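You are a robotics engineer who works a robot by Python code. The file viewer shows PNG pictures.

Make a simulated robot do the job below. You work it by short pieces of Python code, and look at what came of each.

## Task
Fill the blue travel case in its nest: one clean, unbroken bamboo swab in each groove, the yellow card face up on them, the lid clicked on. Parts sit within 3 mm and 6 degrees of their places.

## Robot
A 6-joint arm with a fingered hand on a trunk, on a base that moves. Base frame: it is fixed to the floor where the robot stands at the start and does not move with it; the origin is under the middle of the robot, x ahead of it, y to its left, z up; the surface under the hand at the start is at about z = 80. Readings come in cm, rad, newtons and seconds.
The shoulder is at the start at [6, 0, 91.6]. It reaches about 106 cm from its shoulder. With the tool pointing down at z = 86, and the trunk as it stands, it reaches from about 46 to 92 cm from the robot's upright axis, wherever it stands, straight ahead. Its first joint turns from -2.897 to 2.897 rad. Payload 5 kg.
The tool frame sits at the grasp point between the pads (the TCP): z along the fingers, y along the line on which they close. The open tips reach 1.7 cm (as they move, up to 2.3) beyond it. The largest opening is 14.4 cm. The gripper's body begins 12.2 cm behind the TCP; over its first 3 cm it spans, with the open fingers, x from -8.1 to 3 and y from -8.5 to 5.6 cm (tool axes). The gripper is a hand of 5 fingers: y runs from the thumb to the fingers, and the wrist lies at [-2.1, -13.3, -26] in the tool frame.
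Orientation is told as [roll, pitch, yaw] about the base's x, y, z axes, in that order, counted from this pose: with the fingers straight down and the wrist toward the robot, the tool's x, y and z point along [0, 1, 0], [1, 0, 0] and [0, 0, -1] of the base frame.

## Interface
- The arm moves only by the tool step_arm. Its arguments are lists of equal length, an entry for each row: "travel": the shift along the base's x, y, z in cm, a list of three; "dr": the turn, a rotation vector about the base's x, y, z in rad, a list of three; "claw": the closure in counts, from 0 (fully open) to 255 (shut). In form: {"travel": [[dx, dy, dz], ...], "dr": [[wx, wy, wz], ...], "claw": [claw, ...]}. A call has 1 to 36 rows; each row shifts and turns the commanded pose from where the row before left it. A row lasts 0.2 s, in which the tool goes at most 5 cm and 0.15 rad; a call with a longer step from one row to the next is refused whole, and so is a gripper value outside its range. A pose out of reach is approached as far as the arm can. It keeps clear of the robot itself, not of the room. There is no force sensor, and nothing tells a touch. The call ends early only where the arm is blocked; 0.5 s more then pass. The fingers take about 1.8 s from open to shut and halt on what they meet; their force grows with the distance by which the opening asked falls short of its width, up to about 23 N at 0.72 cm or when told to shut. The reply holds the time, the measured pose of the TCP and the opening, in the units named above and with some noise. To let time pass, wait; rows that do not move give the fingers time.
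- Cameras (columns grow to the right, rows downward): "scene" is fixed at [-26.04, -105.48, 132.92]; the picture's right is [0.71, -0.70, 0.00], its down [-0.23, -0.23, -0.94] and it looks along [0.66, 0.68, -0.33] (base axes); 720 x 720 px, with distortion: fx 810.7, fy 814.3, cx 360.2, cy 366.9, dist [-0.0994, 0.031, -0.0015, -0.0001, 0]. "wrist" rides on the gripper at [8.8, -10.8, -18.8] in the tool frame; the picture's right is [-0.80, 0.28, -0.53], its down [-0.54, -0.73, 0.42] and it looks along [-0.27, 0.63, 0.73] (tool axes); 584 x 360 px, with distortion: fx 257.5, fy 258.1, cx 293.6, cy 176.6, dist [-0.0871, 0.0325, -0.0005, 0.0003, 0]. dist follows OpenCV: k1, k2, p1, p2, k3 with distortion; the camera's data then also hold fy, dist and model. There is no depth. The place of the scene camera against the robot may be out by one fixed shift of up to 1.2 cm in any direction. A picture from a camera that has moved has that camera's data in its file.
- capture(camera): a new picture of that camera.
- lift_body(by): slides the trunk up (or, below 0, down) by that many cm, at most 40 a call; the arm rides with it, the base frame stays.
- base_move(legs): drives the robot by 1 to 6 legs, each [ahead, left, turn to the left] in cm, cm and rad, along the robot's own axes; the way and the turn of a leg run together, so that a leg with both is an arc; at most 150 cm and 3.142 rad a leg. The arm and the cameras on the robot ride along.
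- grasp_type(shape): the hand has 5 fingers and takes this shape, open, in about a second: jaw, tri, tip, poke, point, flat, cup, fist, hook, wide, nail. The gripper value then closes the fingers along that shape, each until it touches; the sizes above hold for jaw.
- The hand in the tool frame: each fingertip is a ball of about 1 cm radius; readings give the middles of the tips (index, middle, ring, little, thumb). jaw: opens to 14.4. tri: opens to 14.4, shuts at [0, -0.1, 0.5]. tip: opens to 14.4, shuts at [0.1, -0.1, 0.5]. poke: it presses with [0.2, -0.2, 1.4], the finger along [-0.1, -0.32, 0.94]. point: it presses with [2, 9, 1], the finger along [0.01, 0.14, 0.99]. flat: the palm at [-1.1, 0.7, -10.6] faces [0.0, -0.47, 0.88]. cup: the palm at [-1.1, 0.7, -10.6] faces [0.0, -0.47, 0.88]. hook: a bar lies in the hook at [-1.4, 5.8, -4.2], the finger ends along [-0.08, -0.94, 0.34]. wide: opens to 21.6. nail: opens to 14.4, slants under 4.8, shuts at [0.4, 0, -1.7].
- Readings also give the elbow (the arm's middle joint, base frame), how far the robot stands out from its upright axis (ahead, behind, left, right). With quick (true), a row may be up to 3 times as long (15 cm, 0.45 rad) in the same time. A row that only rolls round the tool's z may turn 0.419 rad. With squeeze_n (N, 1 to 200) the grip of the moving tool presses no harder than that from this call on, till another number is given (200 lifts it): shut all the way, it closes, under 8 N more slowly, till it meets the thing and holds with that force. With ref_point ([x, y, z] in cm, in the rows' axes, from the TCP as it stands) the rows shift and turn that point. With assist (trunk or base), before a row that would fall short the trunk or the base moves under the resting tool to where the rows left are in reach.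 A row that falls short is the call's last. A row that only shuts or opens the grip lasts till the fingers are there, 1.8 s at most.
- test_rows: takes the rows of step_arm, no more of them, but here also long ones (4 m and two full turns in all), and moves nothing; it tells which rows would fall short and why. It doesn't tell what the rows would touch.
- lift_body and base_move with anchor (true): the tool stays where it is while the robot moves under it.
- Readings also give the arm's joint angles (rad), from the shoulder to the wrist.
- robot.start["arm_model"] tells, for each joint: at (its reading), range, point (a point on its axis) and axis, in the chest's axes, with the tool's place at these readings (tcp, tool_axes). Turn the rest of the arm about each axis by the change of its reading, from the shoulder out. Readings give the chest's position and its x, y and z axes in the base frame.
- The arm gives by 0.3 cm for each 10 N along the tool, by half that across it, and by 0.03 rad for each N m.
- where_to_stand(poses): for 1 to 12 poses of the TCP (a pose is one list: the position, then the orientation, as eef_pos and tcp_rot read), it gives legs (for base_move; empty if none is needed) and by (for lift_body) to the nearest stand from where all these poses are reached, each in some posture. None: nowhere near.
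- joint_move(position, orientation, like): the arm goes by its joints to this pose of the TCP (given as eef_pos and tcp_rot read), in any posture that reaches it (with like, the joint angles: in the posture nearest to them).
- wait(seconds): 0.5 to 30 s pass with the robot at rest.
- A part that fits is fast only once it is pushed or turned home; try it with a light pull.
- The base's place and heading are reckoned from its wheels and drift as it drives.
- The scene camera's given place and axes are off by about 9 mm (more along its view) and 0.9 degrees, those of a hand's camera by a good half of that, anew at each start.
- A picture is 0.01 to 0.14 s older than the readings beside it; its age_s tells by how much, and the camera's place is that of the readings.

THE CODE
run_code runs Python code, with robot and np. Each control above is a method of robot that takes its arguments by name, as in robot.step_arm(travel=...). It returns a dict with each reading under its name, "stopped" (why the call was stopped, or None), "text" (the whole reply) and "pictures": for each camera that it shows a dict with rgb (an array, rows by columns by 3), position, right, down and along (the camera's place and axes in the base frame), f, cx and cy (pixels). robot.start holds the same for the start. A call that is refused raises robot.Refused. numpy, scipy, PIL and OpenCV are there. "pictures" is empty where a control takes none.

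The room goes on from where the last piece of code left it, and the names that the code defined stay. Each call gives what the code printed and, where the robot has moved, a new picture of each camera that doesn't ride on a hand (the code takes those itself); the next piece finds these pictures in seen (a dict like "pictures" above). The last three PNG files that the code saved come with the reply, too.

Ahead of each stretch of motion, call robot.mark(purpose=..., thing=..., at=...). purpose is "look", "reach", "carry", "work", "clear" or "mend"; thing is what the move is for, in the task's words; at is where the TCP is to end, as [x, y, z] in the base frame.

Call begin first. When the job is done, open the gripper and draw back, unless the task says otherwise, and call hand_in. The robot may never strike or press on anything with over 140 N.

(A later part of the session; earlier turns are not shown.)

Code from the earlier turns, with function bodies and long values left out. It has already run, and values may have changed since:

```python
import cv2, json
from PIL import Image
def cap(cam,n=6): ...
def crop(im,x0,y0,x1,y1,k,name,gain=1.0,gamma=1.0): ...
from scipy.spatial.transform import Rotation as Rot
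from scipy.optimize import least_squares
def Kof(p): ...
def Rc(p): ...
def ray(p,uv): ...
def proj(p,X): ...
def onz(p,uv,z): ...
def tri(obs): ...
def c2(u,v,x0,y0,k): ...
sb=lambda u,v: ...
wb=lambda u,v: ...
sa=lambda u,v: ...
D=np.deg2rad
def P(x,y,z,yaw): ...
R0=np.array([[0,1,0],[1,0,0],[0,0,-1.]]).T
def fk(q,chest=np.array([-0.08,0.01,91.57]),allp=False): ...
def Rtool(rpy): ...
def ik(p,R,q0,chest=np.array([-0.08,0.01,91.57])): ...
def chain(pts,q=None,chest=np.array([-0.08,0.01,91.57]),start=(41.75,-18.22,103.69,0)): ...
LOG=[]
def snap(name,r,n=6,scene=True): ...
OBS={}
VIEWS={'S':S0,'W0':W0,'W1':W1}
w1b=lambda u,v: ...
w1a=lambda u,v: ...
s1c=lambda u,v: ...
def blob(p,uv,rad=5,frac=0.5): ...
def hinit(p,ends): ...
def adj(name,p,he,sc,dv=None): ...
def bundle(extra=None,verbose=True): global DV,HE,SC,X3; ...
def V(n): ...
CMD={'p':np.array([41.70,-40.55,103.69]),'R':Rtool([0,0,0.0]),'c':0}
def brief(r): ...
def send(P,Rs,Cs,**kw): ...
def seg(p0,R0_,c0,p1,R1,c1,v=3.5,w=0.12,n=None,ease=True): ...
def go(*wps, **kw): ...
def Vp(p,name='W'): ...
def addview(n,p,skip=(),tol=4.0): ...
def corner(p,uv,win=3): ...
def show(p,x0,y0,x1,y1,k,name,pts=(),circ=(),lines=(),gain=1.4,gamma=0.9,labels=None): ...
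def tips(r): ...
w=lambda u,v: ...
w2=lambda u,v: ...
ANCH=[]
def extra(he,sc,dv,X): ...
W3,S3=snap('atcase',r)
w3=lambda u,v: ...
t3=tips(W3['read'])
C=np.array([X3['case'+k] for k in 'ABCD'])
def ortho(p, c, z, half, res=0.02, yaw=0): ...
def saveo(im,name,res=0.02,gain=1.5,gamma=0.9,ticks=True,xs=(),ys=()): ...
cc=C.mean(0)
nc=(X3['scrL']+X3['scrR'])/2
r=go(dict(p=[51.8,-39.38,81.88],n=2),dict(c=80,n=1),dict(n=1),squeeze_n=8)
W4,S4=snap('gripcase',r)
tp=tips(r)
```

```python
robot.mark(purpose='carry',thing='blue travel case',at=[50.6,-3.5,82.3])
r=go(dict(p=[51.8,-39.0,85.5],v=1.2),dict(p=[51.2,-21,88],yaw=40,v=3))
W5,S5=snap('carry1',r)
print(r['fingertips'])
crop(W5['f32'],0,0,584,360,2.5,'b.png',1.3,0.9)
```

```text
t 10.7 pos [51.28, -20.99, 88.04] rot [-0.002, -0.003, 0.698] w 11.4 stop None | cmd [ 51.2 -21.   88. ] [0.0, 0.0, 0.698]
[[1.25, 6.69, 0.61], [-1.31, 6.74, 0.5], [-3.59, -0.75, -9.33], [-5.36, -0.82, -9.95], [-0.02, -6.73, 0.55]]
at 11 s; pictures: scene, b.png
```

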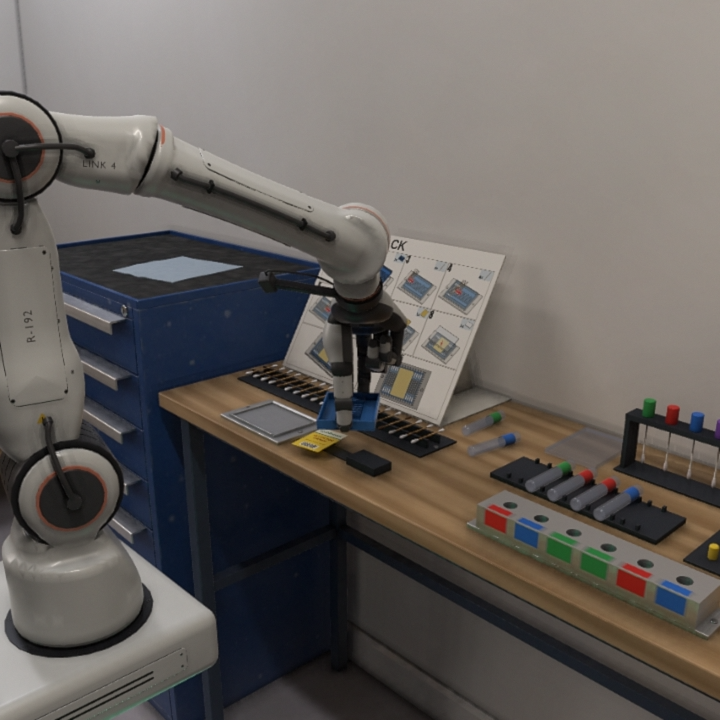

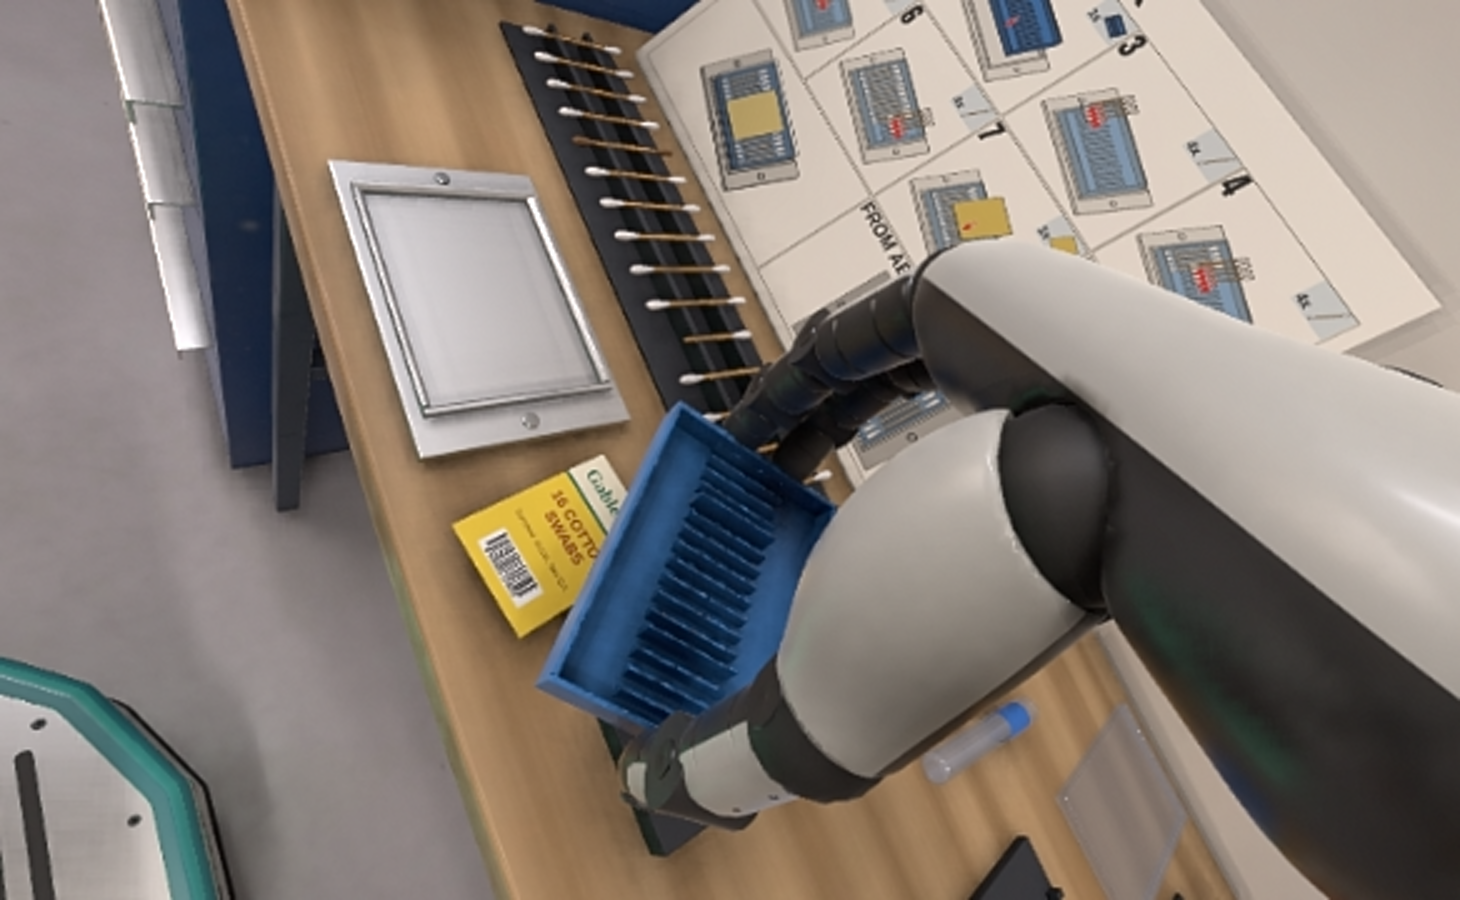

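```python
addview('W5',W5,skip=('s13f','s13b','s14f','s14b','s15f','s15b','s12b','s17b','s17f','s18f','s18b','s19f','s19b'))
OBS['W5'].update({'scrL':w(443,179),'scrR':w(531,421),'cardFL':w(452,525),'cardFR':w(520,638),'cardBL':w(604,454),'nestFL':w(329,160),'nestFR':w(420,458),'nestBR':w(631,421),'rackFL':w(499,21)})
bundle(extra)
nc=(X3['scrL']+X3['scrR'])/2;print(nc,X3['scrL'],X3['scrR'])
show(V('W5'),110,0,330,270,5,'a.png',pts=list(X3.values()),gain=1.1)
r=go(dict(p=[nc[0],nc[1],85.0],yaw=88,v=3))
W6,S6=snap('abovenest',r)
print(r['fingertips'])
crop(W6['f32'],0,0,584,360,2.5,'b.png',1.3,0.9)
```

```text
HE [0.16 0.19 0.13] [0.47 0.11 0.13] sd [0.06 0.08 0.07] [0.16 0.12 0.15]
SC [ 0.34  3.05 -1.61] [ 0.64 -0.13 -0.1 ]
S 55 rms 0.26 
W0 47 rms 0.19 (array([ 0.03, -0.39, -0.03]), array([ 0.02,  0.02, -0.22]))
W1 42 rms 0.17 (array([-0.  , -0.02,  0.02]), array([ 0.04, -0.05,  0.04]))
W2 22 rms 0.17 (array([-0.03, -0.  , -0.02]), array([-0.01,  0.01,  0.03]))
W3 14 rms 0.21 (array([-0.03,  0.04, -0.  ]), array([0.07, 0.02, 0.06]))
W5 28 rms 0.24 (array([ 0.09,  0.  , -0.  ]), array([-0.07, -0.08, -0.1 ]))
pt sd [0.11 0.09 0.08]
[50.45 -3.61 80.89] [50.69  3.55 80.87] [ 50.2  -10.76  80.92]
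t 13.1 pos [50.5, -3.6, 85.15] rot [0.0, 0.0, 1.535] w 11.03 stop None | cmd [50.45 -3.61 85.  ] [0.0, 0.0, 1.536]
[[1.25, 6.66, 0.61], [-1.31, 6.74, 0.5], [-3.61, -0.54, -9.29], [-5.36, -0.82, -9.95], [0.03, -6.8, 0.42]]
at 13 s; pictures: scene, a.png, b.png
```

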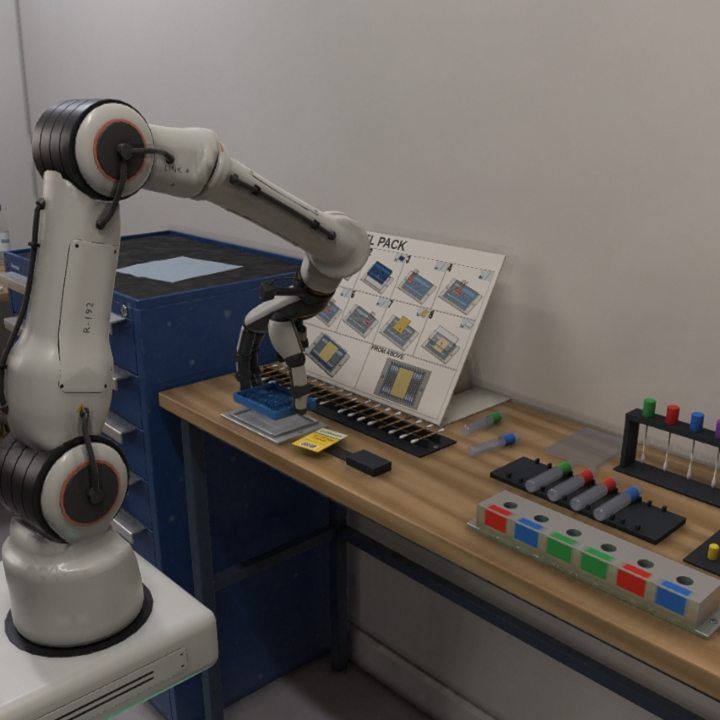

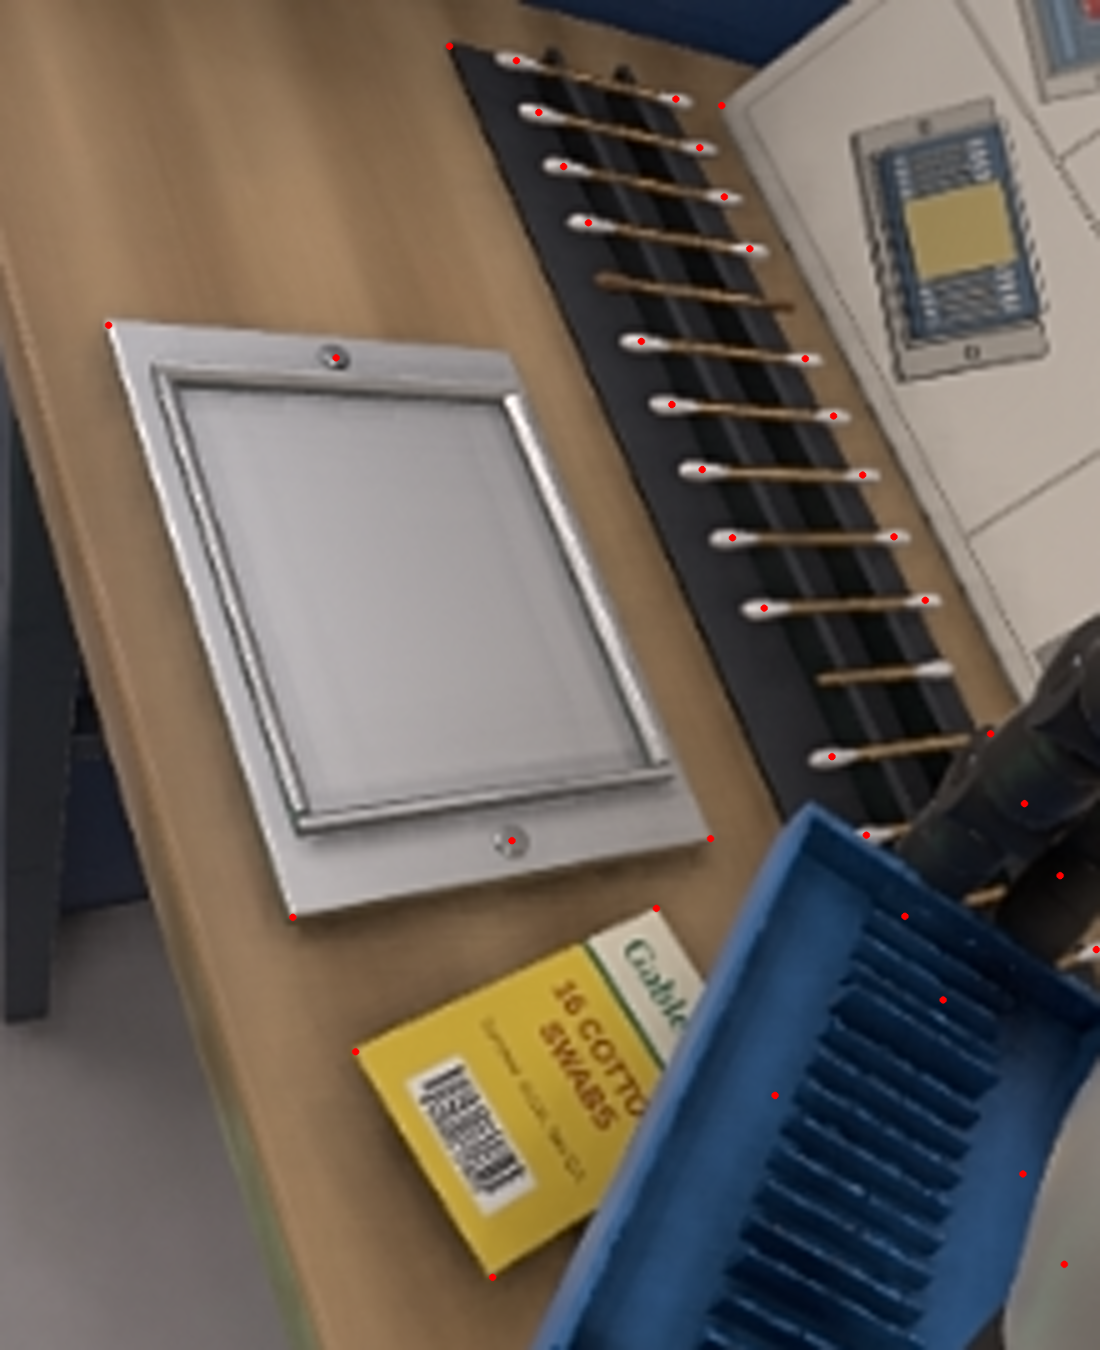

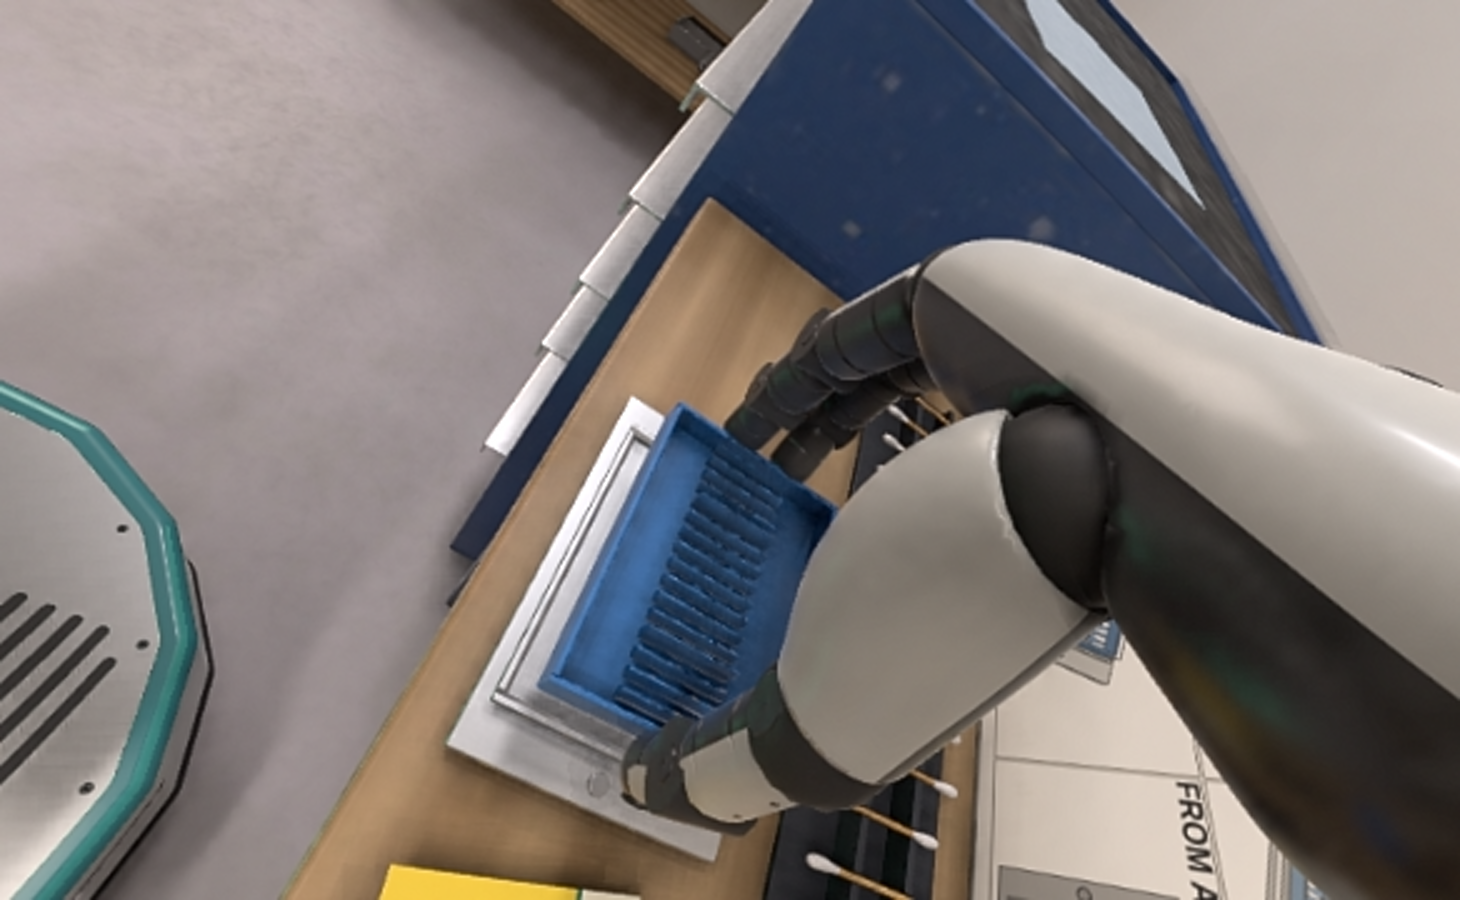

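```python
def casebox(c,yaw,ztop,h=1.35,L=11.5,Wd=8.3):
    cs,sn=np.cos(D(yaw)),np.sin(D(yaw));out=[]
    for z in(ztop,ztop-h):
        out.append([[c[0]+a*cs-b*sn,c[1]+a*sn+b*cs,z] for a,b in[(-Wd/2,L/2),(-Wd/2,-L/2),(Wd/2,-L/2),(Wd/2,L/2),(-Wd/2,L/2)]])
    return out
p6=np.array(W6['read']['eef_pos'])
bx=casebox(p6,-2,p6[2]-0.33)
show(Vp(W6),140,140,400,360,5.5,'a.png',pts=[X3[k] for k in X3 if not k.startswith('case')],lines=bx,gain=1.2)
show(Vp(S6,'S'),210,365,350,455,10,'b.png',pts=[X3[k] for k in X3 if k.startswith(('nest','card','scr'))],lines=bx,gain=1.4)
Image.fromarray(np.hstack([saveo(ortho(V(n),nc,80.65,(6,9),0.02,-2),None,gain=1.2) for n in('W5','W1')])).save('c.png')
```

```text
at 13 s; pictures: a.png, b.png, c.png
```

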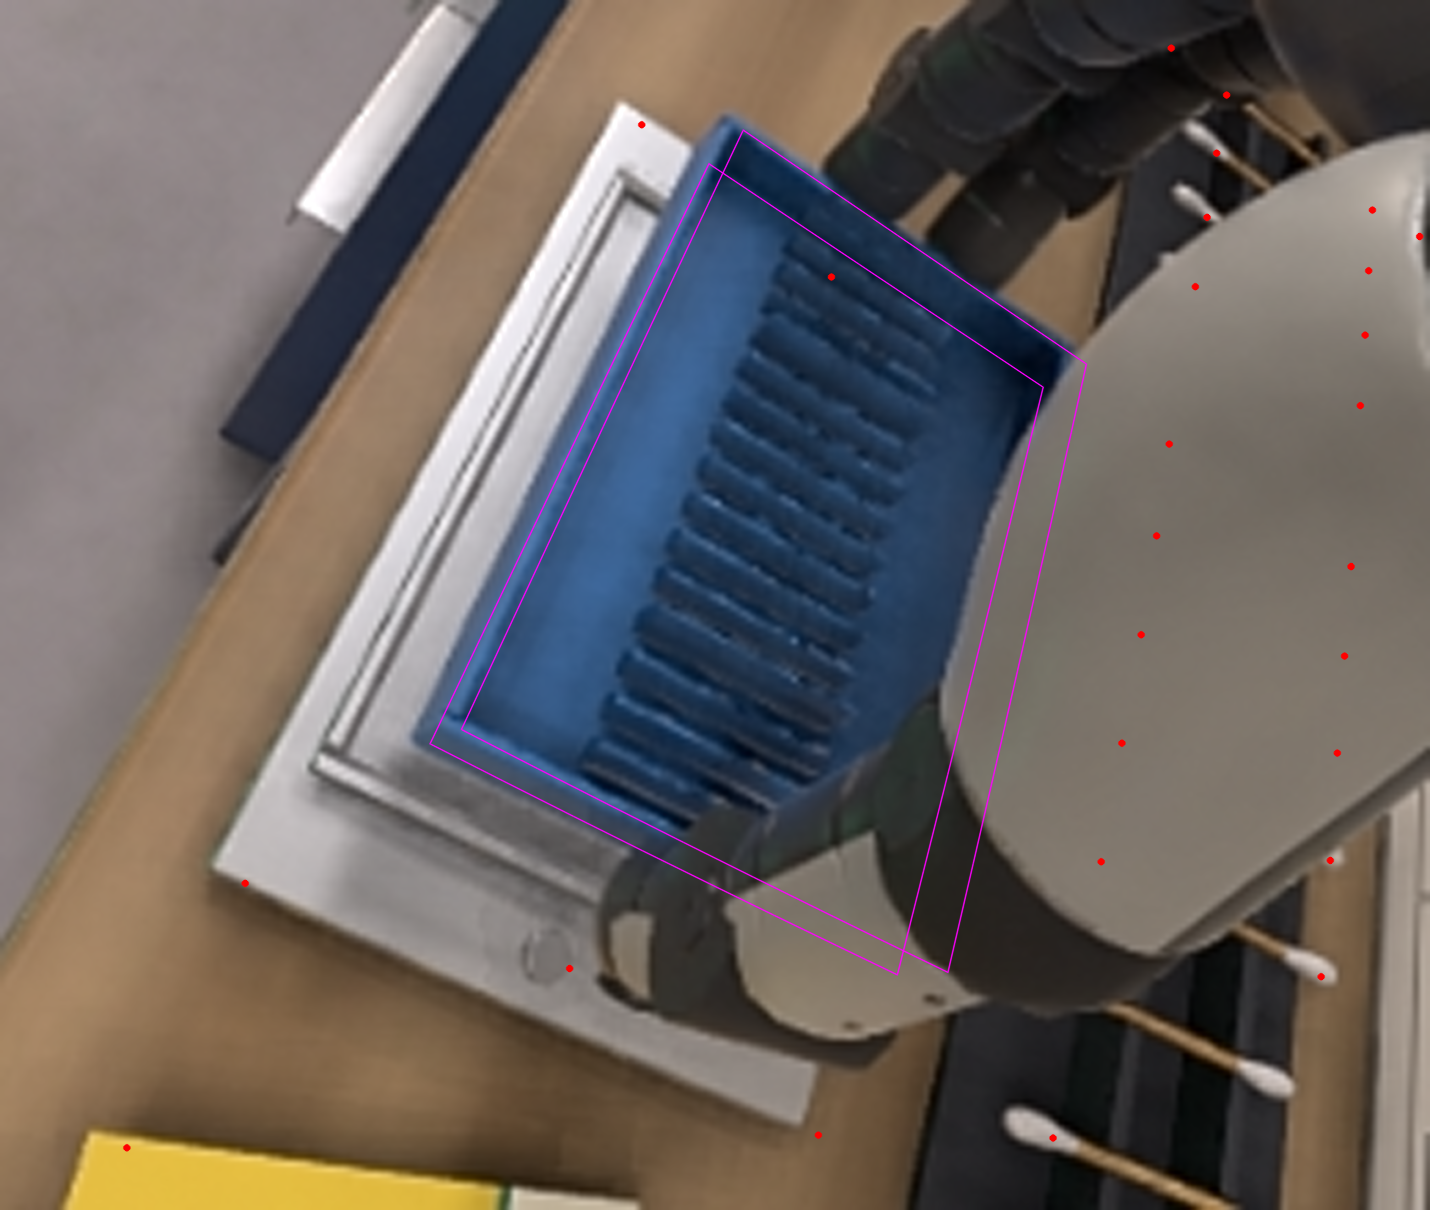

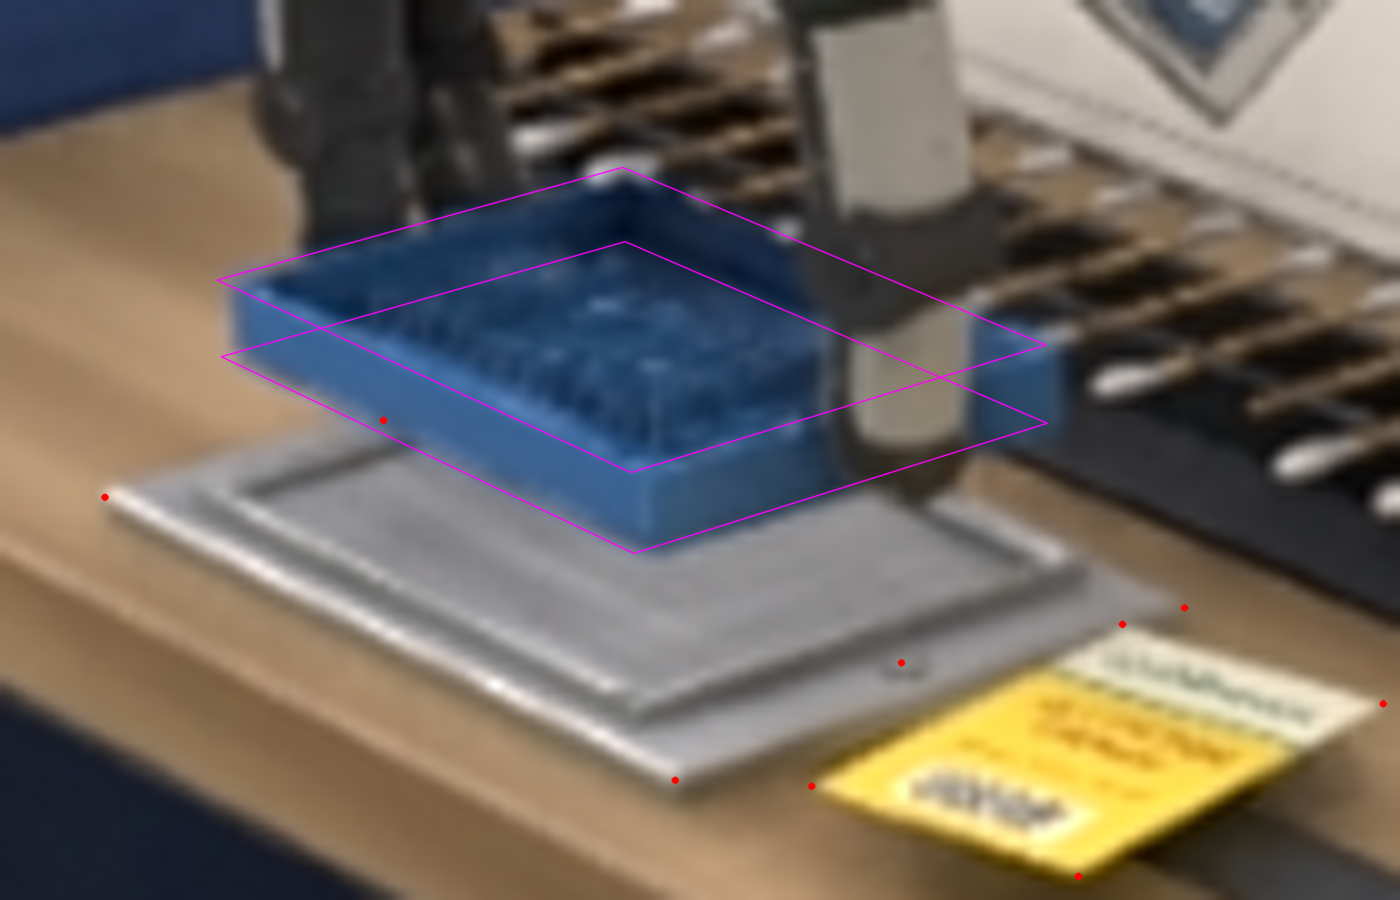

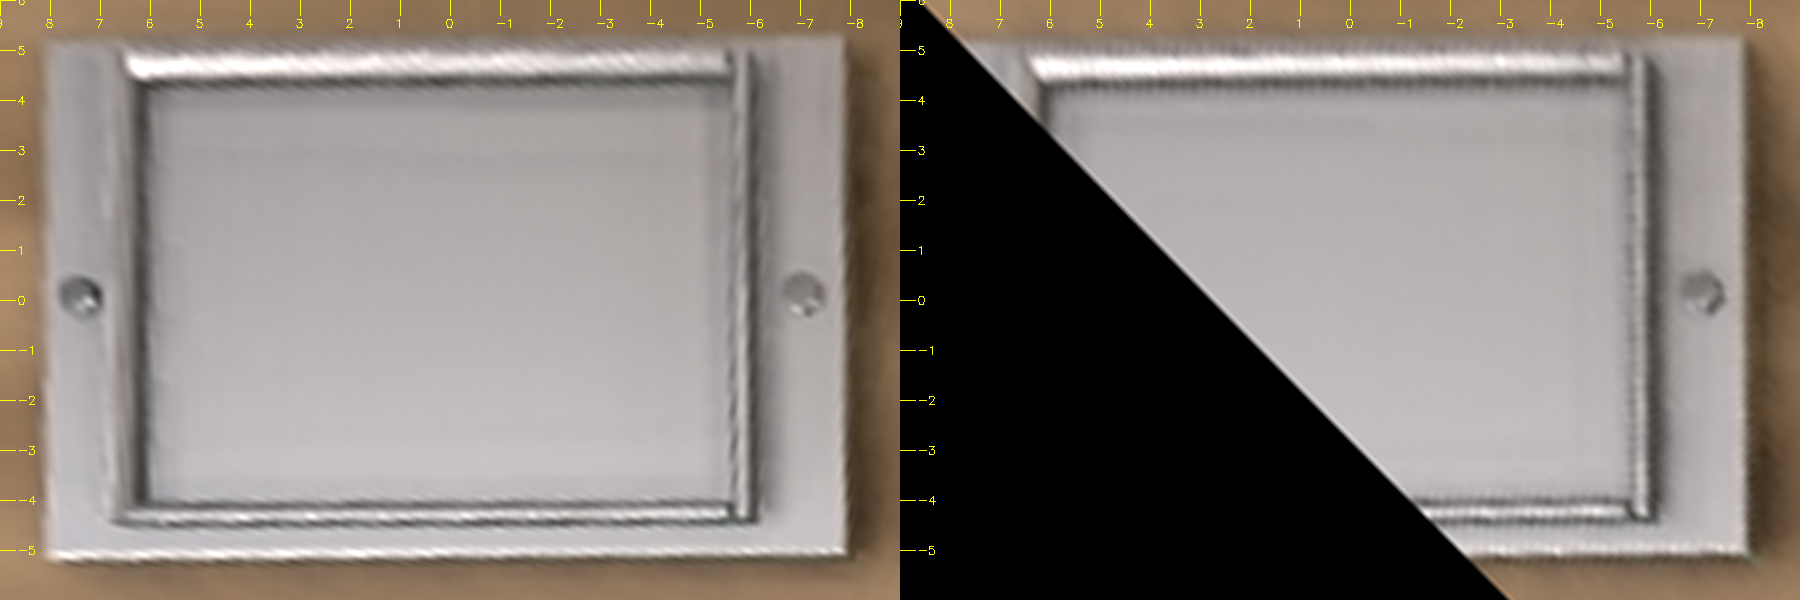

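```python
for n in VIEWS:
    if n=='S':continue
    p=VIEWS[n];rd=p['read'];Rt=Rtool(rd['tcp_rot'])
    print(n,Rt.T@(p['position']-np.array(rd['eef_pos'])),np.array2string(Rot.from_matrix(Rt.T@Rc(p)).as_rotvec(),precision=4))
p=W6;rd=p['read'];Rt=Rtool(rd['tcp_rot']);print(Rt.T@(p['position']-np.array(rd['eef_pos'])),np.array2string(Rot.from_matrix(Rt.T@Rc(p)).as_rotvec(),precision=4))
for n,p,s in LOG:
    rd=p['read']; pp,RR=fk(np.array(rd['joint angles']),np.array(rd['chest position'])); print(n,pp-np.array(rd['eef_pos']),Rot.from_matrix(RR@Rtool(rd['tcp_rot']).T).as_rotvec().round(4).tolist(),rd['chest position'],rd['robot x, y, heading'])
w6=lambda u,v:c2(u,v,140,140,5.5)
VIEWS['W6']=W6
OBS['W6']={'nestFL':w6(620,100),'nestFR':w6(210,867),'nestBR':w6(803,1127),'scrR':w6(546,955),'cardFL':w6(88,1132)}
q=Vp(W6)
for k in X3:
    if k[1].isdigit(): print(k,((proj(q,X3[k])[0]-140)*5.5).round(0),end='; ')
```

```text
W0 [  8.87 -10.71 -18.93] [-0.6131  0.7993  2.4817]
W1 [  8.62 -10.77 -18.87] [-0.6097  0.801   2.4859]
W2 [  8.57 -10.88 -18.7 ] [-0.6122  0.8001  2.4796]
W3 [  8.58 -10.8  -18.64] [-0.6125  0.7991  2.4808]
W5 [  8.59 -10.93 -18.93] [-0.6096  0.797   2.4846]
[  8.96 -10.97 -18.92] [-0.6102  0.8015  2.4827]
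afterbase [0.1  0.08 0.21] [0.0001, 0.0004, 0.0001] [0.03, -22.29, 91.67] [-0.05, -22.09, -0.001]
abovecase [0.05 0.1  0.05] [-0.0006, 0.0006, 0.0043] [0.06, -22.34, 91.67] [-0.05, -22.11, -0.001]
atcase [ 0.05 -0.09 -0.03] [-0.0024, -0.0019, 0.0042] [-0.01, -22.48, 91.53] [-0.05, -22.11, -0.001]
gripcase [-0.01  0.02  0.06] [-0.0008, -0.0011, 0.0039] [-0.01, -22.48, 91.53] [-0.05, -22.11, -0.001]
carry1 [-0.07 -0.05  0.09] [-0.0011, 0.0013, 0.0021] [0.0, -22.45, 91.53] [-0.05, -22.11, -0.001]
abovenest [-0.08  0.03  0.11] [0.003, -0.0011, 0.0004] [-0.03, -22.26, 91.6] [-0.05, -22.11, -0.001]
s10b [1318.  974.]; s10f [1098.  859.]; s12b [1296. 1243.]; s12f [1050. 1135.]; s13b [1284. 1400.]; s13f [1020. 1296.]; s14b [1272. 1580.]; s14f [ 990. 1483.]; s15b [1261. 1795.]; s15f [ 954. 1700.]; s17b [1254. 2458.]; s17f [ 866. 2362.]; s18b [1275. 3091.]; s18f [ 800. 3017.]; s19b [1335. 4292.]; s19f [ 685. 4360.]; s1b [1370.  207.]; s1f [1224.   92.]; s2b [1366.  268.]; s2f [1214.  150.]; s3b [1362.  332.]; s3f [1204.  215.]; s4b [1358.  403.]; s4f [1193.  284.]; s6b [1348.  564.]; s6f [1166.  441.]; s7b [1342.  653.]; s7f [1154.  533.]; s8b [1335.  750.]; s8f [1138.  632.]; s9b [1328.  858.]; s9f [1119.  740.];
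at 13 s; pictures: none, as the robot has not moved
```

```python
HE_R=Rot.from_rotvec([-0.6112,0.7996,2.4825]).as_matrix(); HE_T=np.array([8.8,-10.8,-18.8])
def toolpose(rd,cmd=None):
    pr=np.array(rd['eef_pos']);Rr=Rtool(rd['tcp_rot'])
    pf,Rf=fk(np.array(rd['joint angles']),CH if rd['clock']>0.5 else np.array([0,0,91.6]))
    Rs=[Rr,Rf];ps=[pr]
    if cmd is not None: Rs.append(cmd[1]);ps.append(cmd[0]+BIAS)
    return np.mean(ps,0),Rot.from_matrix(np.array(Rs)).mean().as_matrix()
CH=np.array([0.0,-22.38,91.58]);BIAS=np.array([0.04,-0.02,0.07])
def setpose(p,cmd=None):
    t,R=toolpose(p['read'],cmd); p['tp']=t;p['tR']=R
    p['position']=t+R@HE_T; p['right'],p['down'],p['along']=(R@HE_R).T
cm={'W2':([51.6,-39.3,87.5],-10.9),'W3':([51.72,-39.4,82.5],-11),'W5':([51.2,-21,88],40),'W6':([50.45,-3.61,85],88)}
for n in VIEWS:
    if n!='S': setpose(VIEWS[n],(np.array(cm[n][0]),Rtool([0,0,D(cm[n][1])])) if n in cm else None)
setpose(W4,(np.array([51.8,-39.38,81.88]),Rtool([0,0,D(-11)])))
def snap(name,r,n=6,scene=True):
    w=cap('wrist',n); w['read']=r; w['name']=name; setpose(w,(CMD['p'].copy(),CMD['R'].copy())); w['cmd']=(CMD['p'].copy(),CMD['R'].copy())
    s=cap('scene',n) if scene else None
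    LOG.append((name,w,s)); return w,s
def tipsv(p): return p['tp']+np.array(p['read']['fingertips'])@p['tR'].T
# anchors from the new poses
A2=[];idx={'W2':[0,1,4],'W1':[0,1,2,4],'W3':[0,1,4]};cnt={}
for n,cam,P_,uv,sg in ANCH:
    i=cnt.get((n,cam),0);cnt[(n,cam)]=i+1
    A2.append((n,cam,tipsv(VIEWS[n])[idx[n][i]],uv,sg))
ANCH=A2
for k,uv in {'s12f':(1038,1130),'s10b':(1310,965),'s11b':(1265,1080),'s2f':(1203,137),'s3f':(1192,202)}.items():
    if k in X3: OBS['W6'][k]=blob(W6,w6(*uv),9 if int(k[1:-1])>5 else 5)
for k in('s2f','s3f'): OBS['W6'].pop(k)
OBS['W6']['s13f']=blob(W6,c2(820,862,0,0,2.5),9) if False else None; OBS['W6'].pop('s13f')
bundle(extra)
for k,v in X3.items():
    if not k[1].isdigit() or k in('s1f','s1b','s19f','s19b'): print(k,v)
show(V('W6'),140,140,400,360,5.5,'a.png',pts=[X3[k] for k in X3 if not k.startswith('case')],gain=1.2)
```

```text
HE [0.21 0.52 0.16] [0.8  0.21 0.06] sd [0.06 0.07 0.06] [0.14 0.12 0.11]
SC [ 0.44  2.66 -1.69] [ 0.71 -0.33 -0.26]
S 55 rms 0.27 
W0 47 rms 0.18 (array([ 0.03, -0.24,  0.02]), array([ 0.03, -0.08, -0.04]))
W1 42 rms 0.18 (array([ 0.01, -0.  ,  0.05]), array([ 0.21, -0.11, -0.02]))
W2 22 rms 0.17 (array([-0.02,  0.02, -0.02]), array([-0.02,  0.03,  0.05]))
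W3 14 rms 0.24 (array([-0.01,  0.02, -0.06]), array([0.01, 0.14, 0.03]))
W5 28 rms 0.23 (array([ 0.  , -0.01,  0.01]), array([-0.09, -0.06, -0.06]))
W6 7 rms 0.21 (array([ 0.02, -0.04, -0.05]), array([-0.  , -0.  ,  0.03]))
pt sd [0.08 0.07 0.08]
boardL [69.41 17.74 80.71]
boardR [ 68.52 -24.08  80.57]
cardBL [ 52.39 -13.44  81.73]
cardBR [ 53.34 -18.45  81.64]
cardFL [ 44.98 -14.76  81.6 ]
cardFR [ 45.95 -19.77  81.49]
caseA [ 46.86 -34.26  81.55]
caseAb [ 46.78 -34.33  80.18]
caseB [ 58.21 -36.34  81.61]
caseC [ 56.66 -44.54  81.62]
caseD [ 45.32 -42.36  81.57]
caseDb [ 45.29 -42.45  80.29]
nestBR [ 55.37 -11.62  80.62]
nestFL [45.34  4.44 80.69]
nestFR [ 44.99 -11.4   80.65]
rackBR [ 65.85 -29.89  80.44]
rackFL [58.72 18.14 80.38]
rackFR [ 57.54 -29.7   80.36]
rscrR [ 61.8  -29.11  80.51]
s19b [ 64.82 -27.47  81.93]
s19f [ 58.72 -27.33  81.93]
s1b [65.82 15.67 81.94]
s1f [59.75 15.82 81.93]
scrL [50.49  3.53 80.89]
scrR [ 50.09 -10.76  80.92]
trBL [ 67.87 -40.93  80.88]
trFL [ 60.12 -40.73  80.63]
at 13 s; pictures: a.png
```

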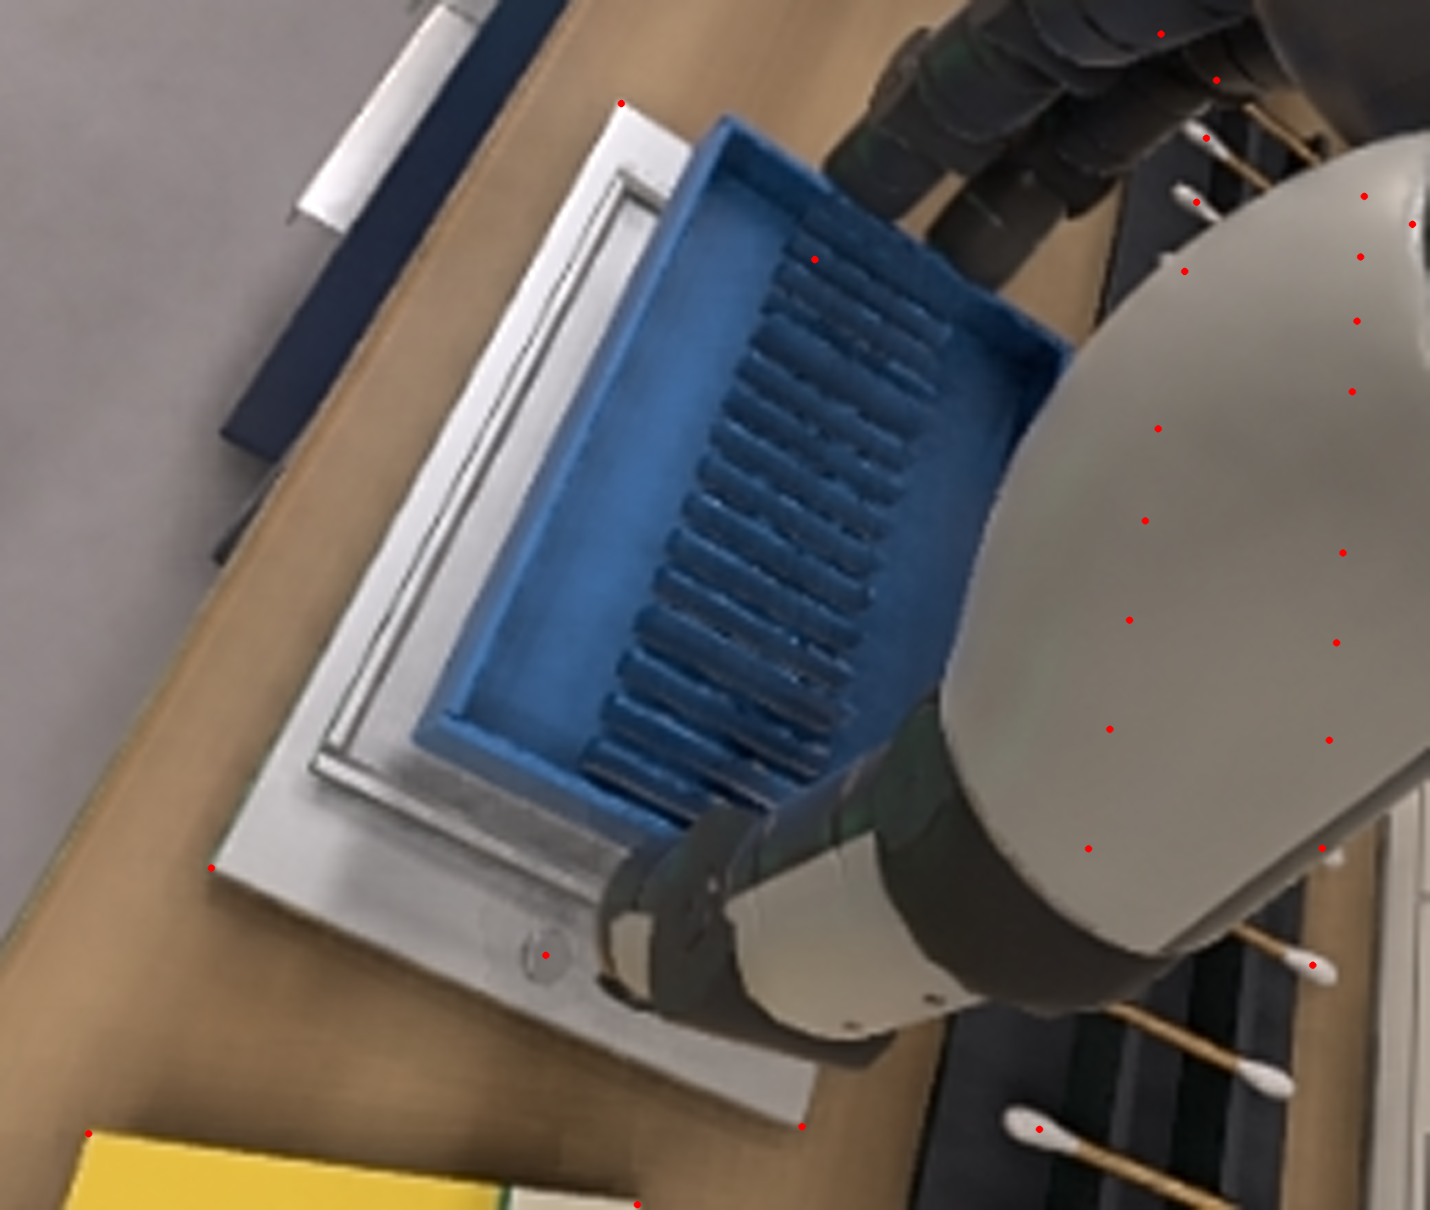

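```python
def fitbox(obs,c0,yaw0,L=11.5,Wd=8.3,h=1.35,free_tilt=True):
    def pt(x,s):
        R=Rot.from_euler('xyz',[x[4],x[5],x[3]]).as_matrix()
        return x[:3]+R@np.array([s[0]*Wd/2,s[1]*L/2,-h*s[2]])
    def f(x):
        r=[(proj(p,pt(x,s))[0]-uv)/sg for p,s,uv,sg in obs]
        return np.r_[np.concatenate(r),x[4:6]/(0.03 if free_tilt else 1e-4)]
    r=least_squares(f,np.r_[c0,D(yaw0),0,0]); print('box',r.x[:3],np.rad2deg(r.x[3:]),'res',r.fun.round(1)); return r.x
s6=lambda u,v:c2(u,v,210,365,10); q=V('W6'); qs=Vp(S6,'S')
ob=[(q,(-1,1,0),w6(727,114),.4),(q,(-1,-1,0),w6(445,712),.4),(q,(-1,-1,1),w6(412,742),.4),(q,(1,1,0),w6(1078,350),.6),
(qs,(-1,1,0),s6(228,283),.5),(qs,(-1,1,1),s6(232,352),.5),(qs,(-1,-1,0),s6(648,470),.5),(qs,(-1,-1,1),s6(648,550),.5),(qs,(1,-1,0),s6(1062,345),.5),(qs,(1,-1,1),s6(1062,425),.5),(qs,(1,1,0),s6(630,172),.5)]
x=fitbox(ob,[50.4,-3.6,84.8],-2); x=fitbox(ob[:4],[50.4,-3.6,84.8],-2,free_tilt=False)
print(W6['tp'],DV['W6'],Rot.from_matrix(W6['tR']@R0.T).as_euler('xyz',degrees=True))
nc=(X3['scrL']+X3['scrR'])/2
Image.fromarray(np.vstack([saveo(ortho(V(n),nc,81.05,(6,9),0.02,-1.5),None,gain=1.2,xs=(4.15,-4.15),ys=(5.75,-5.75)) for n in('W5','W0')])).save('c.png')
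```

```text
box [50.54 -3.64 84.79] [-1.36 -0.29  0.16] res [ 0.5  0.2 -0.3  3.3  0.2 -3.2 -0.7  0.2  0.1 -0.3  0.1  1.3 -0.3 -0.2  0.2  0.  -0.9 -0.3 -0.6 -0.7  0.2 -0.3 -0.2  0.1]
box [50.54 -3.62 84.77] [-1.29 -0.   -0.  ] res [ 0.5 -0.1 -0.4  3.3  0.3 -3.3 -0.5 -0.3 -0.  -0. ]
[50.5  -3.62 85.11] [ 0.02 -0.04 -0.05 -0.   -0.    0.  ] [-0.02 -0.06 87.97]
at 13 s; pictures: c.png
```

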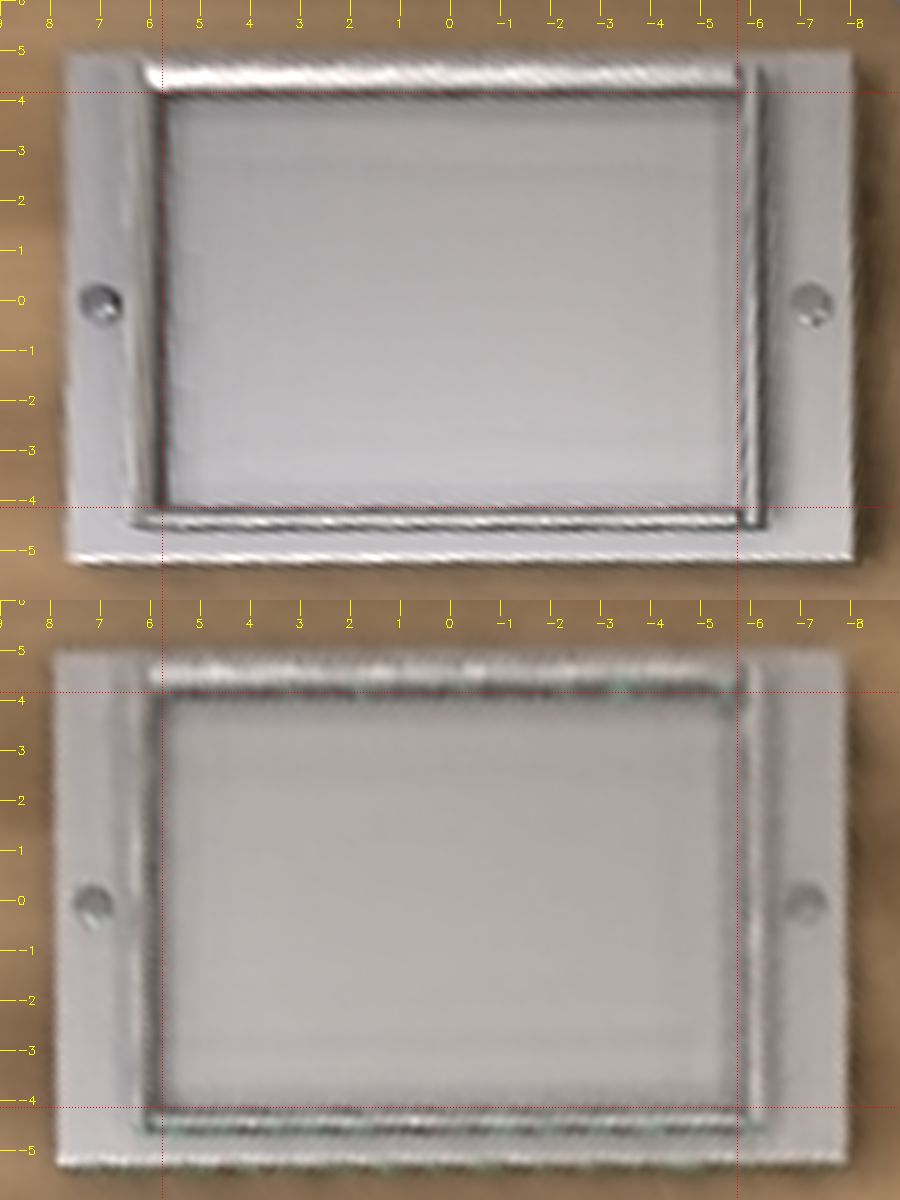

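```python
robot.mark(purpose='carry',thing='blue travel case',at=[50.2,-3.6,82.5])
r=go(dict(p=[50.2,-3.6,83.3],yaw=87.85,n=2),dict(p=[50.2,-3.6,82.48],n=3))
print(r['fingertips'])
W7,S7=snap('innest',r)
nestl=casebox(nc,-1.5,80.68+1.35)
show(Vp(W7),140,130,400,360,5.5,'a.png',pts=[X3[k] for k in X3 if not k.startswith('case')],lines=nestl,gain=1.2)
show(Vp(S7,'S'),210,365,350,455,10,'b.png',lines=nestl,gain=1.4)
```

```text
t 14.4 pos [50.15, -3.66, 82.78] rot [0.002, 0.001, 1.535] w 11.03 stop None | cmd [50.2  -3.6  82.48] [0.0, 0.0, 1.533]
[[1.25, 6.66, 0.61], [-1.31, 6.74, 0.5], [-3.61, -0.54, -9.29], [-5.36, -0.82, -9.95], [0.03, -6.8, 0.42]]
at 14 s; pictures: scene, a.png, b.png
```

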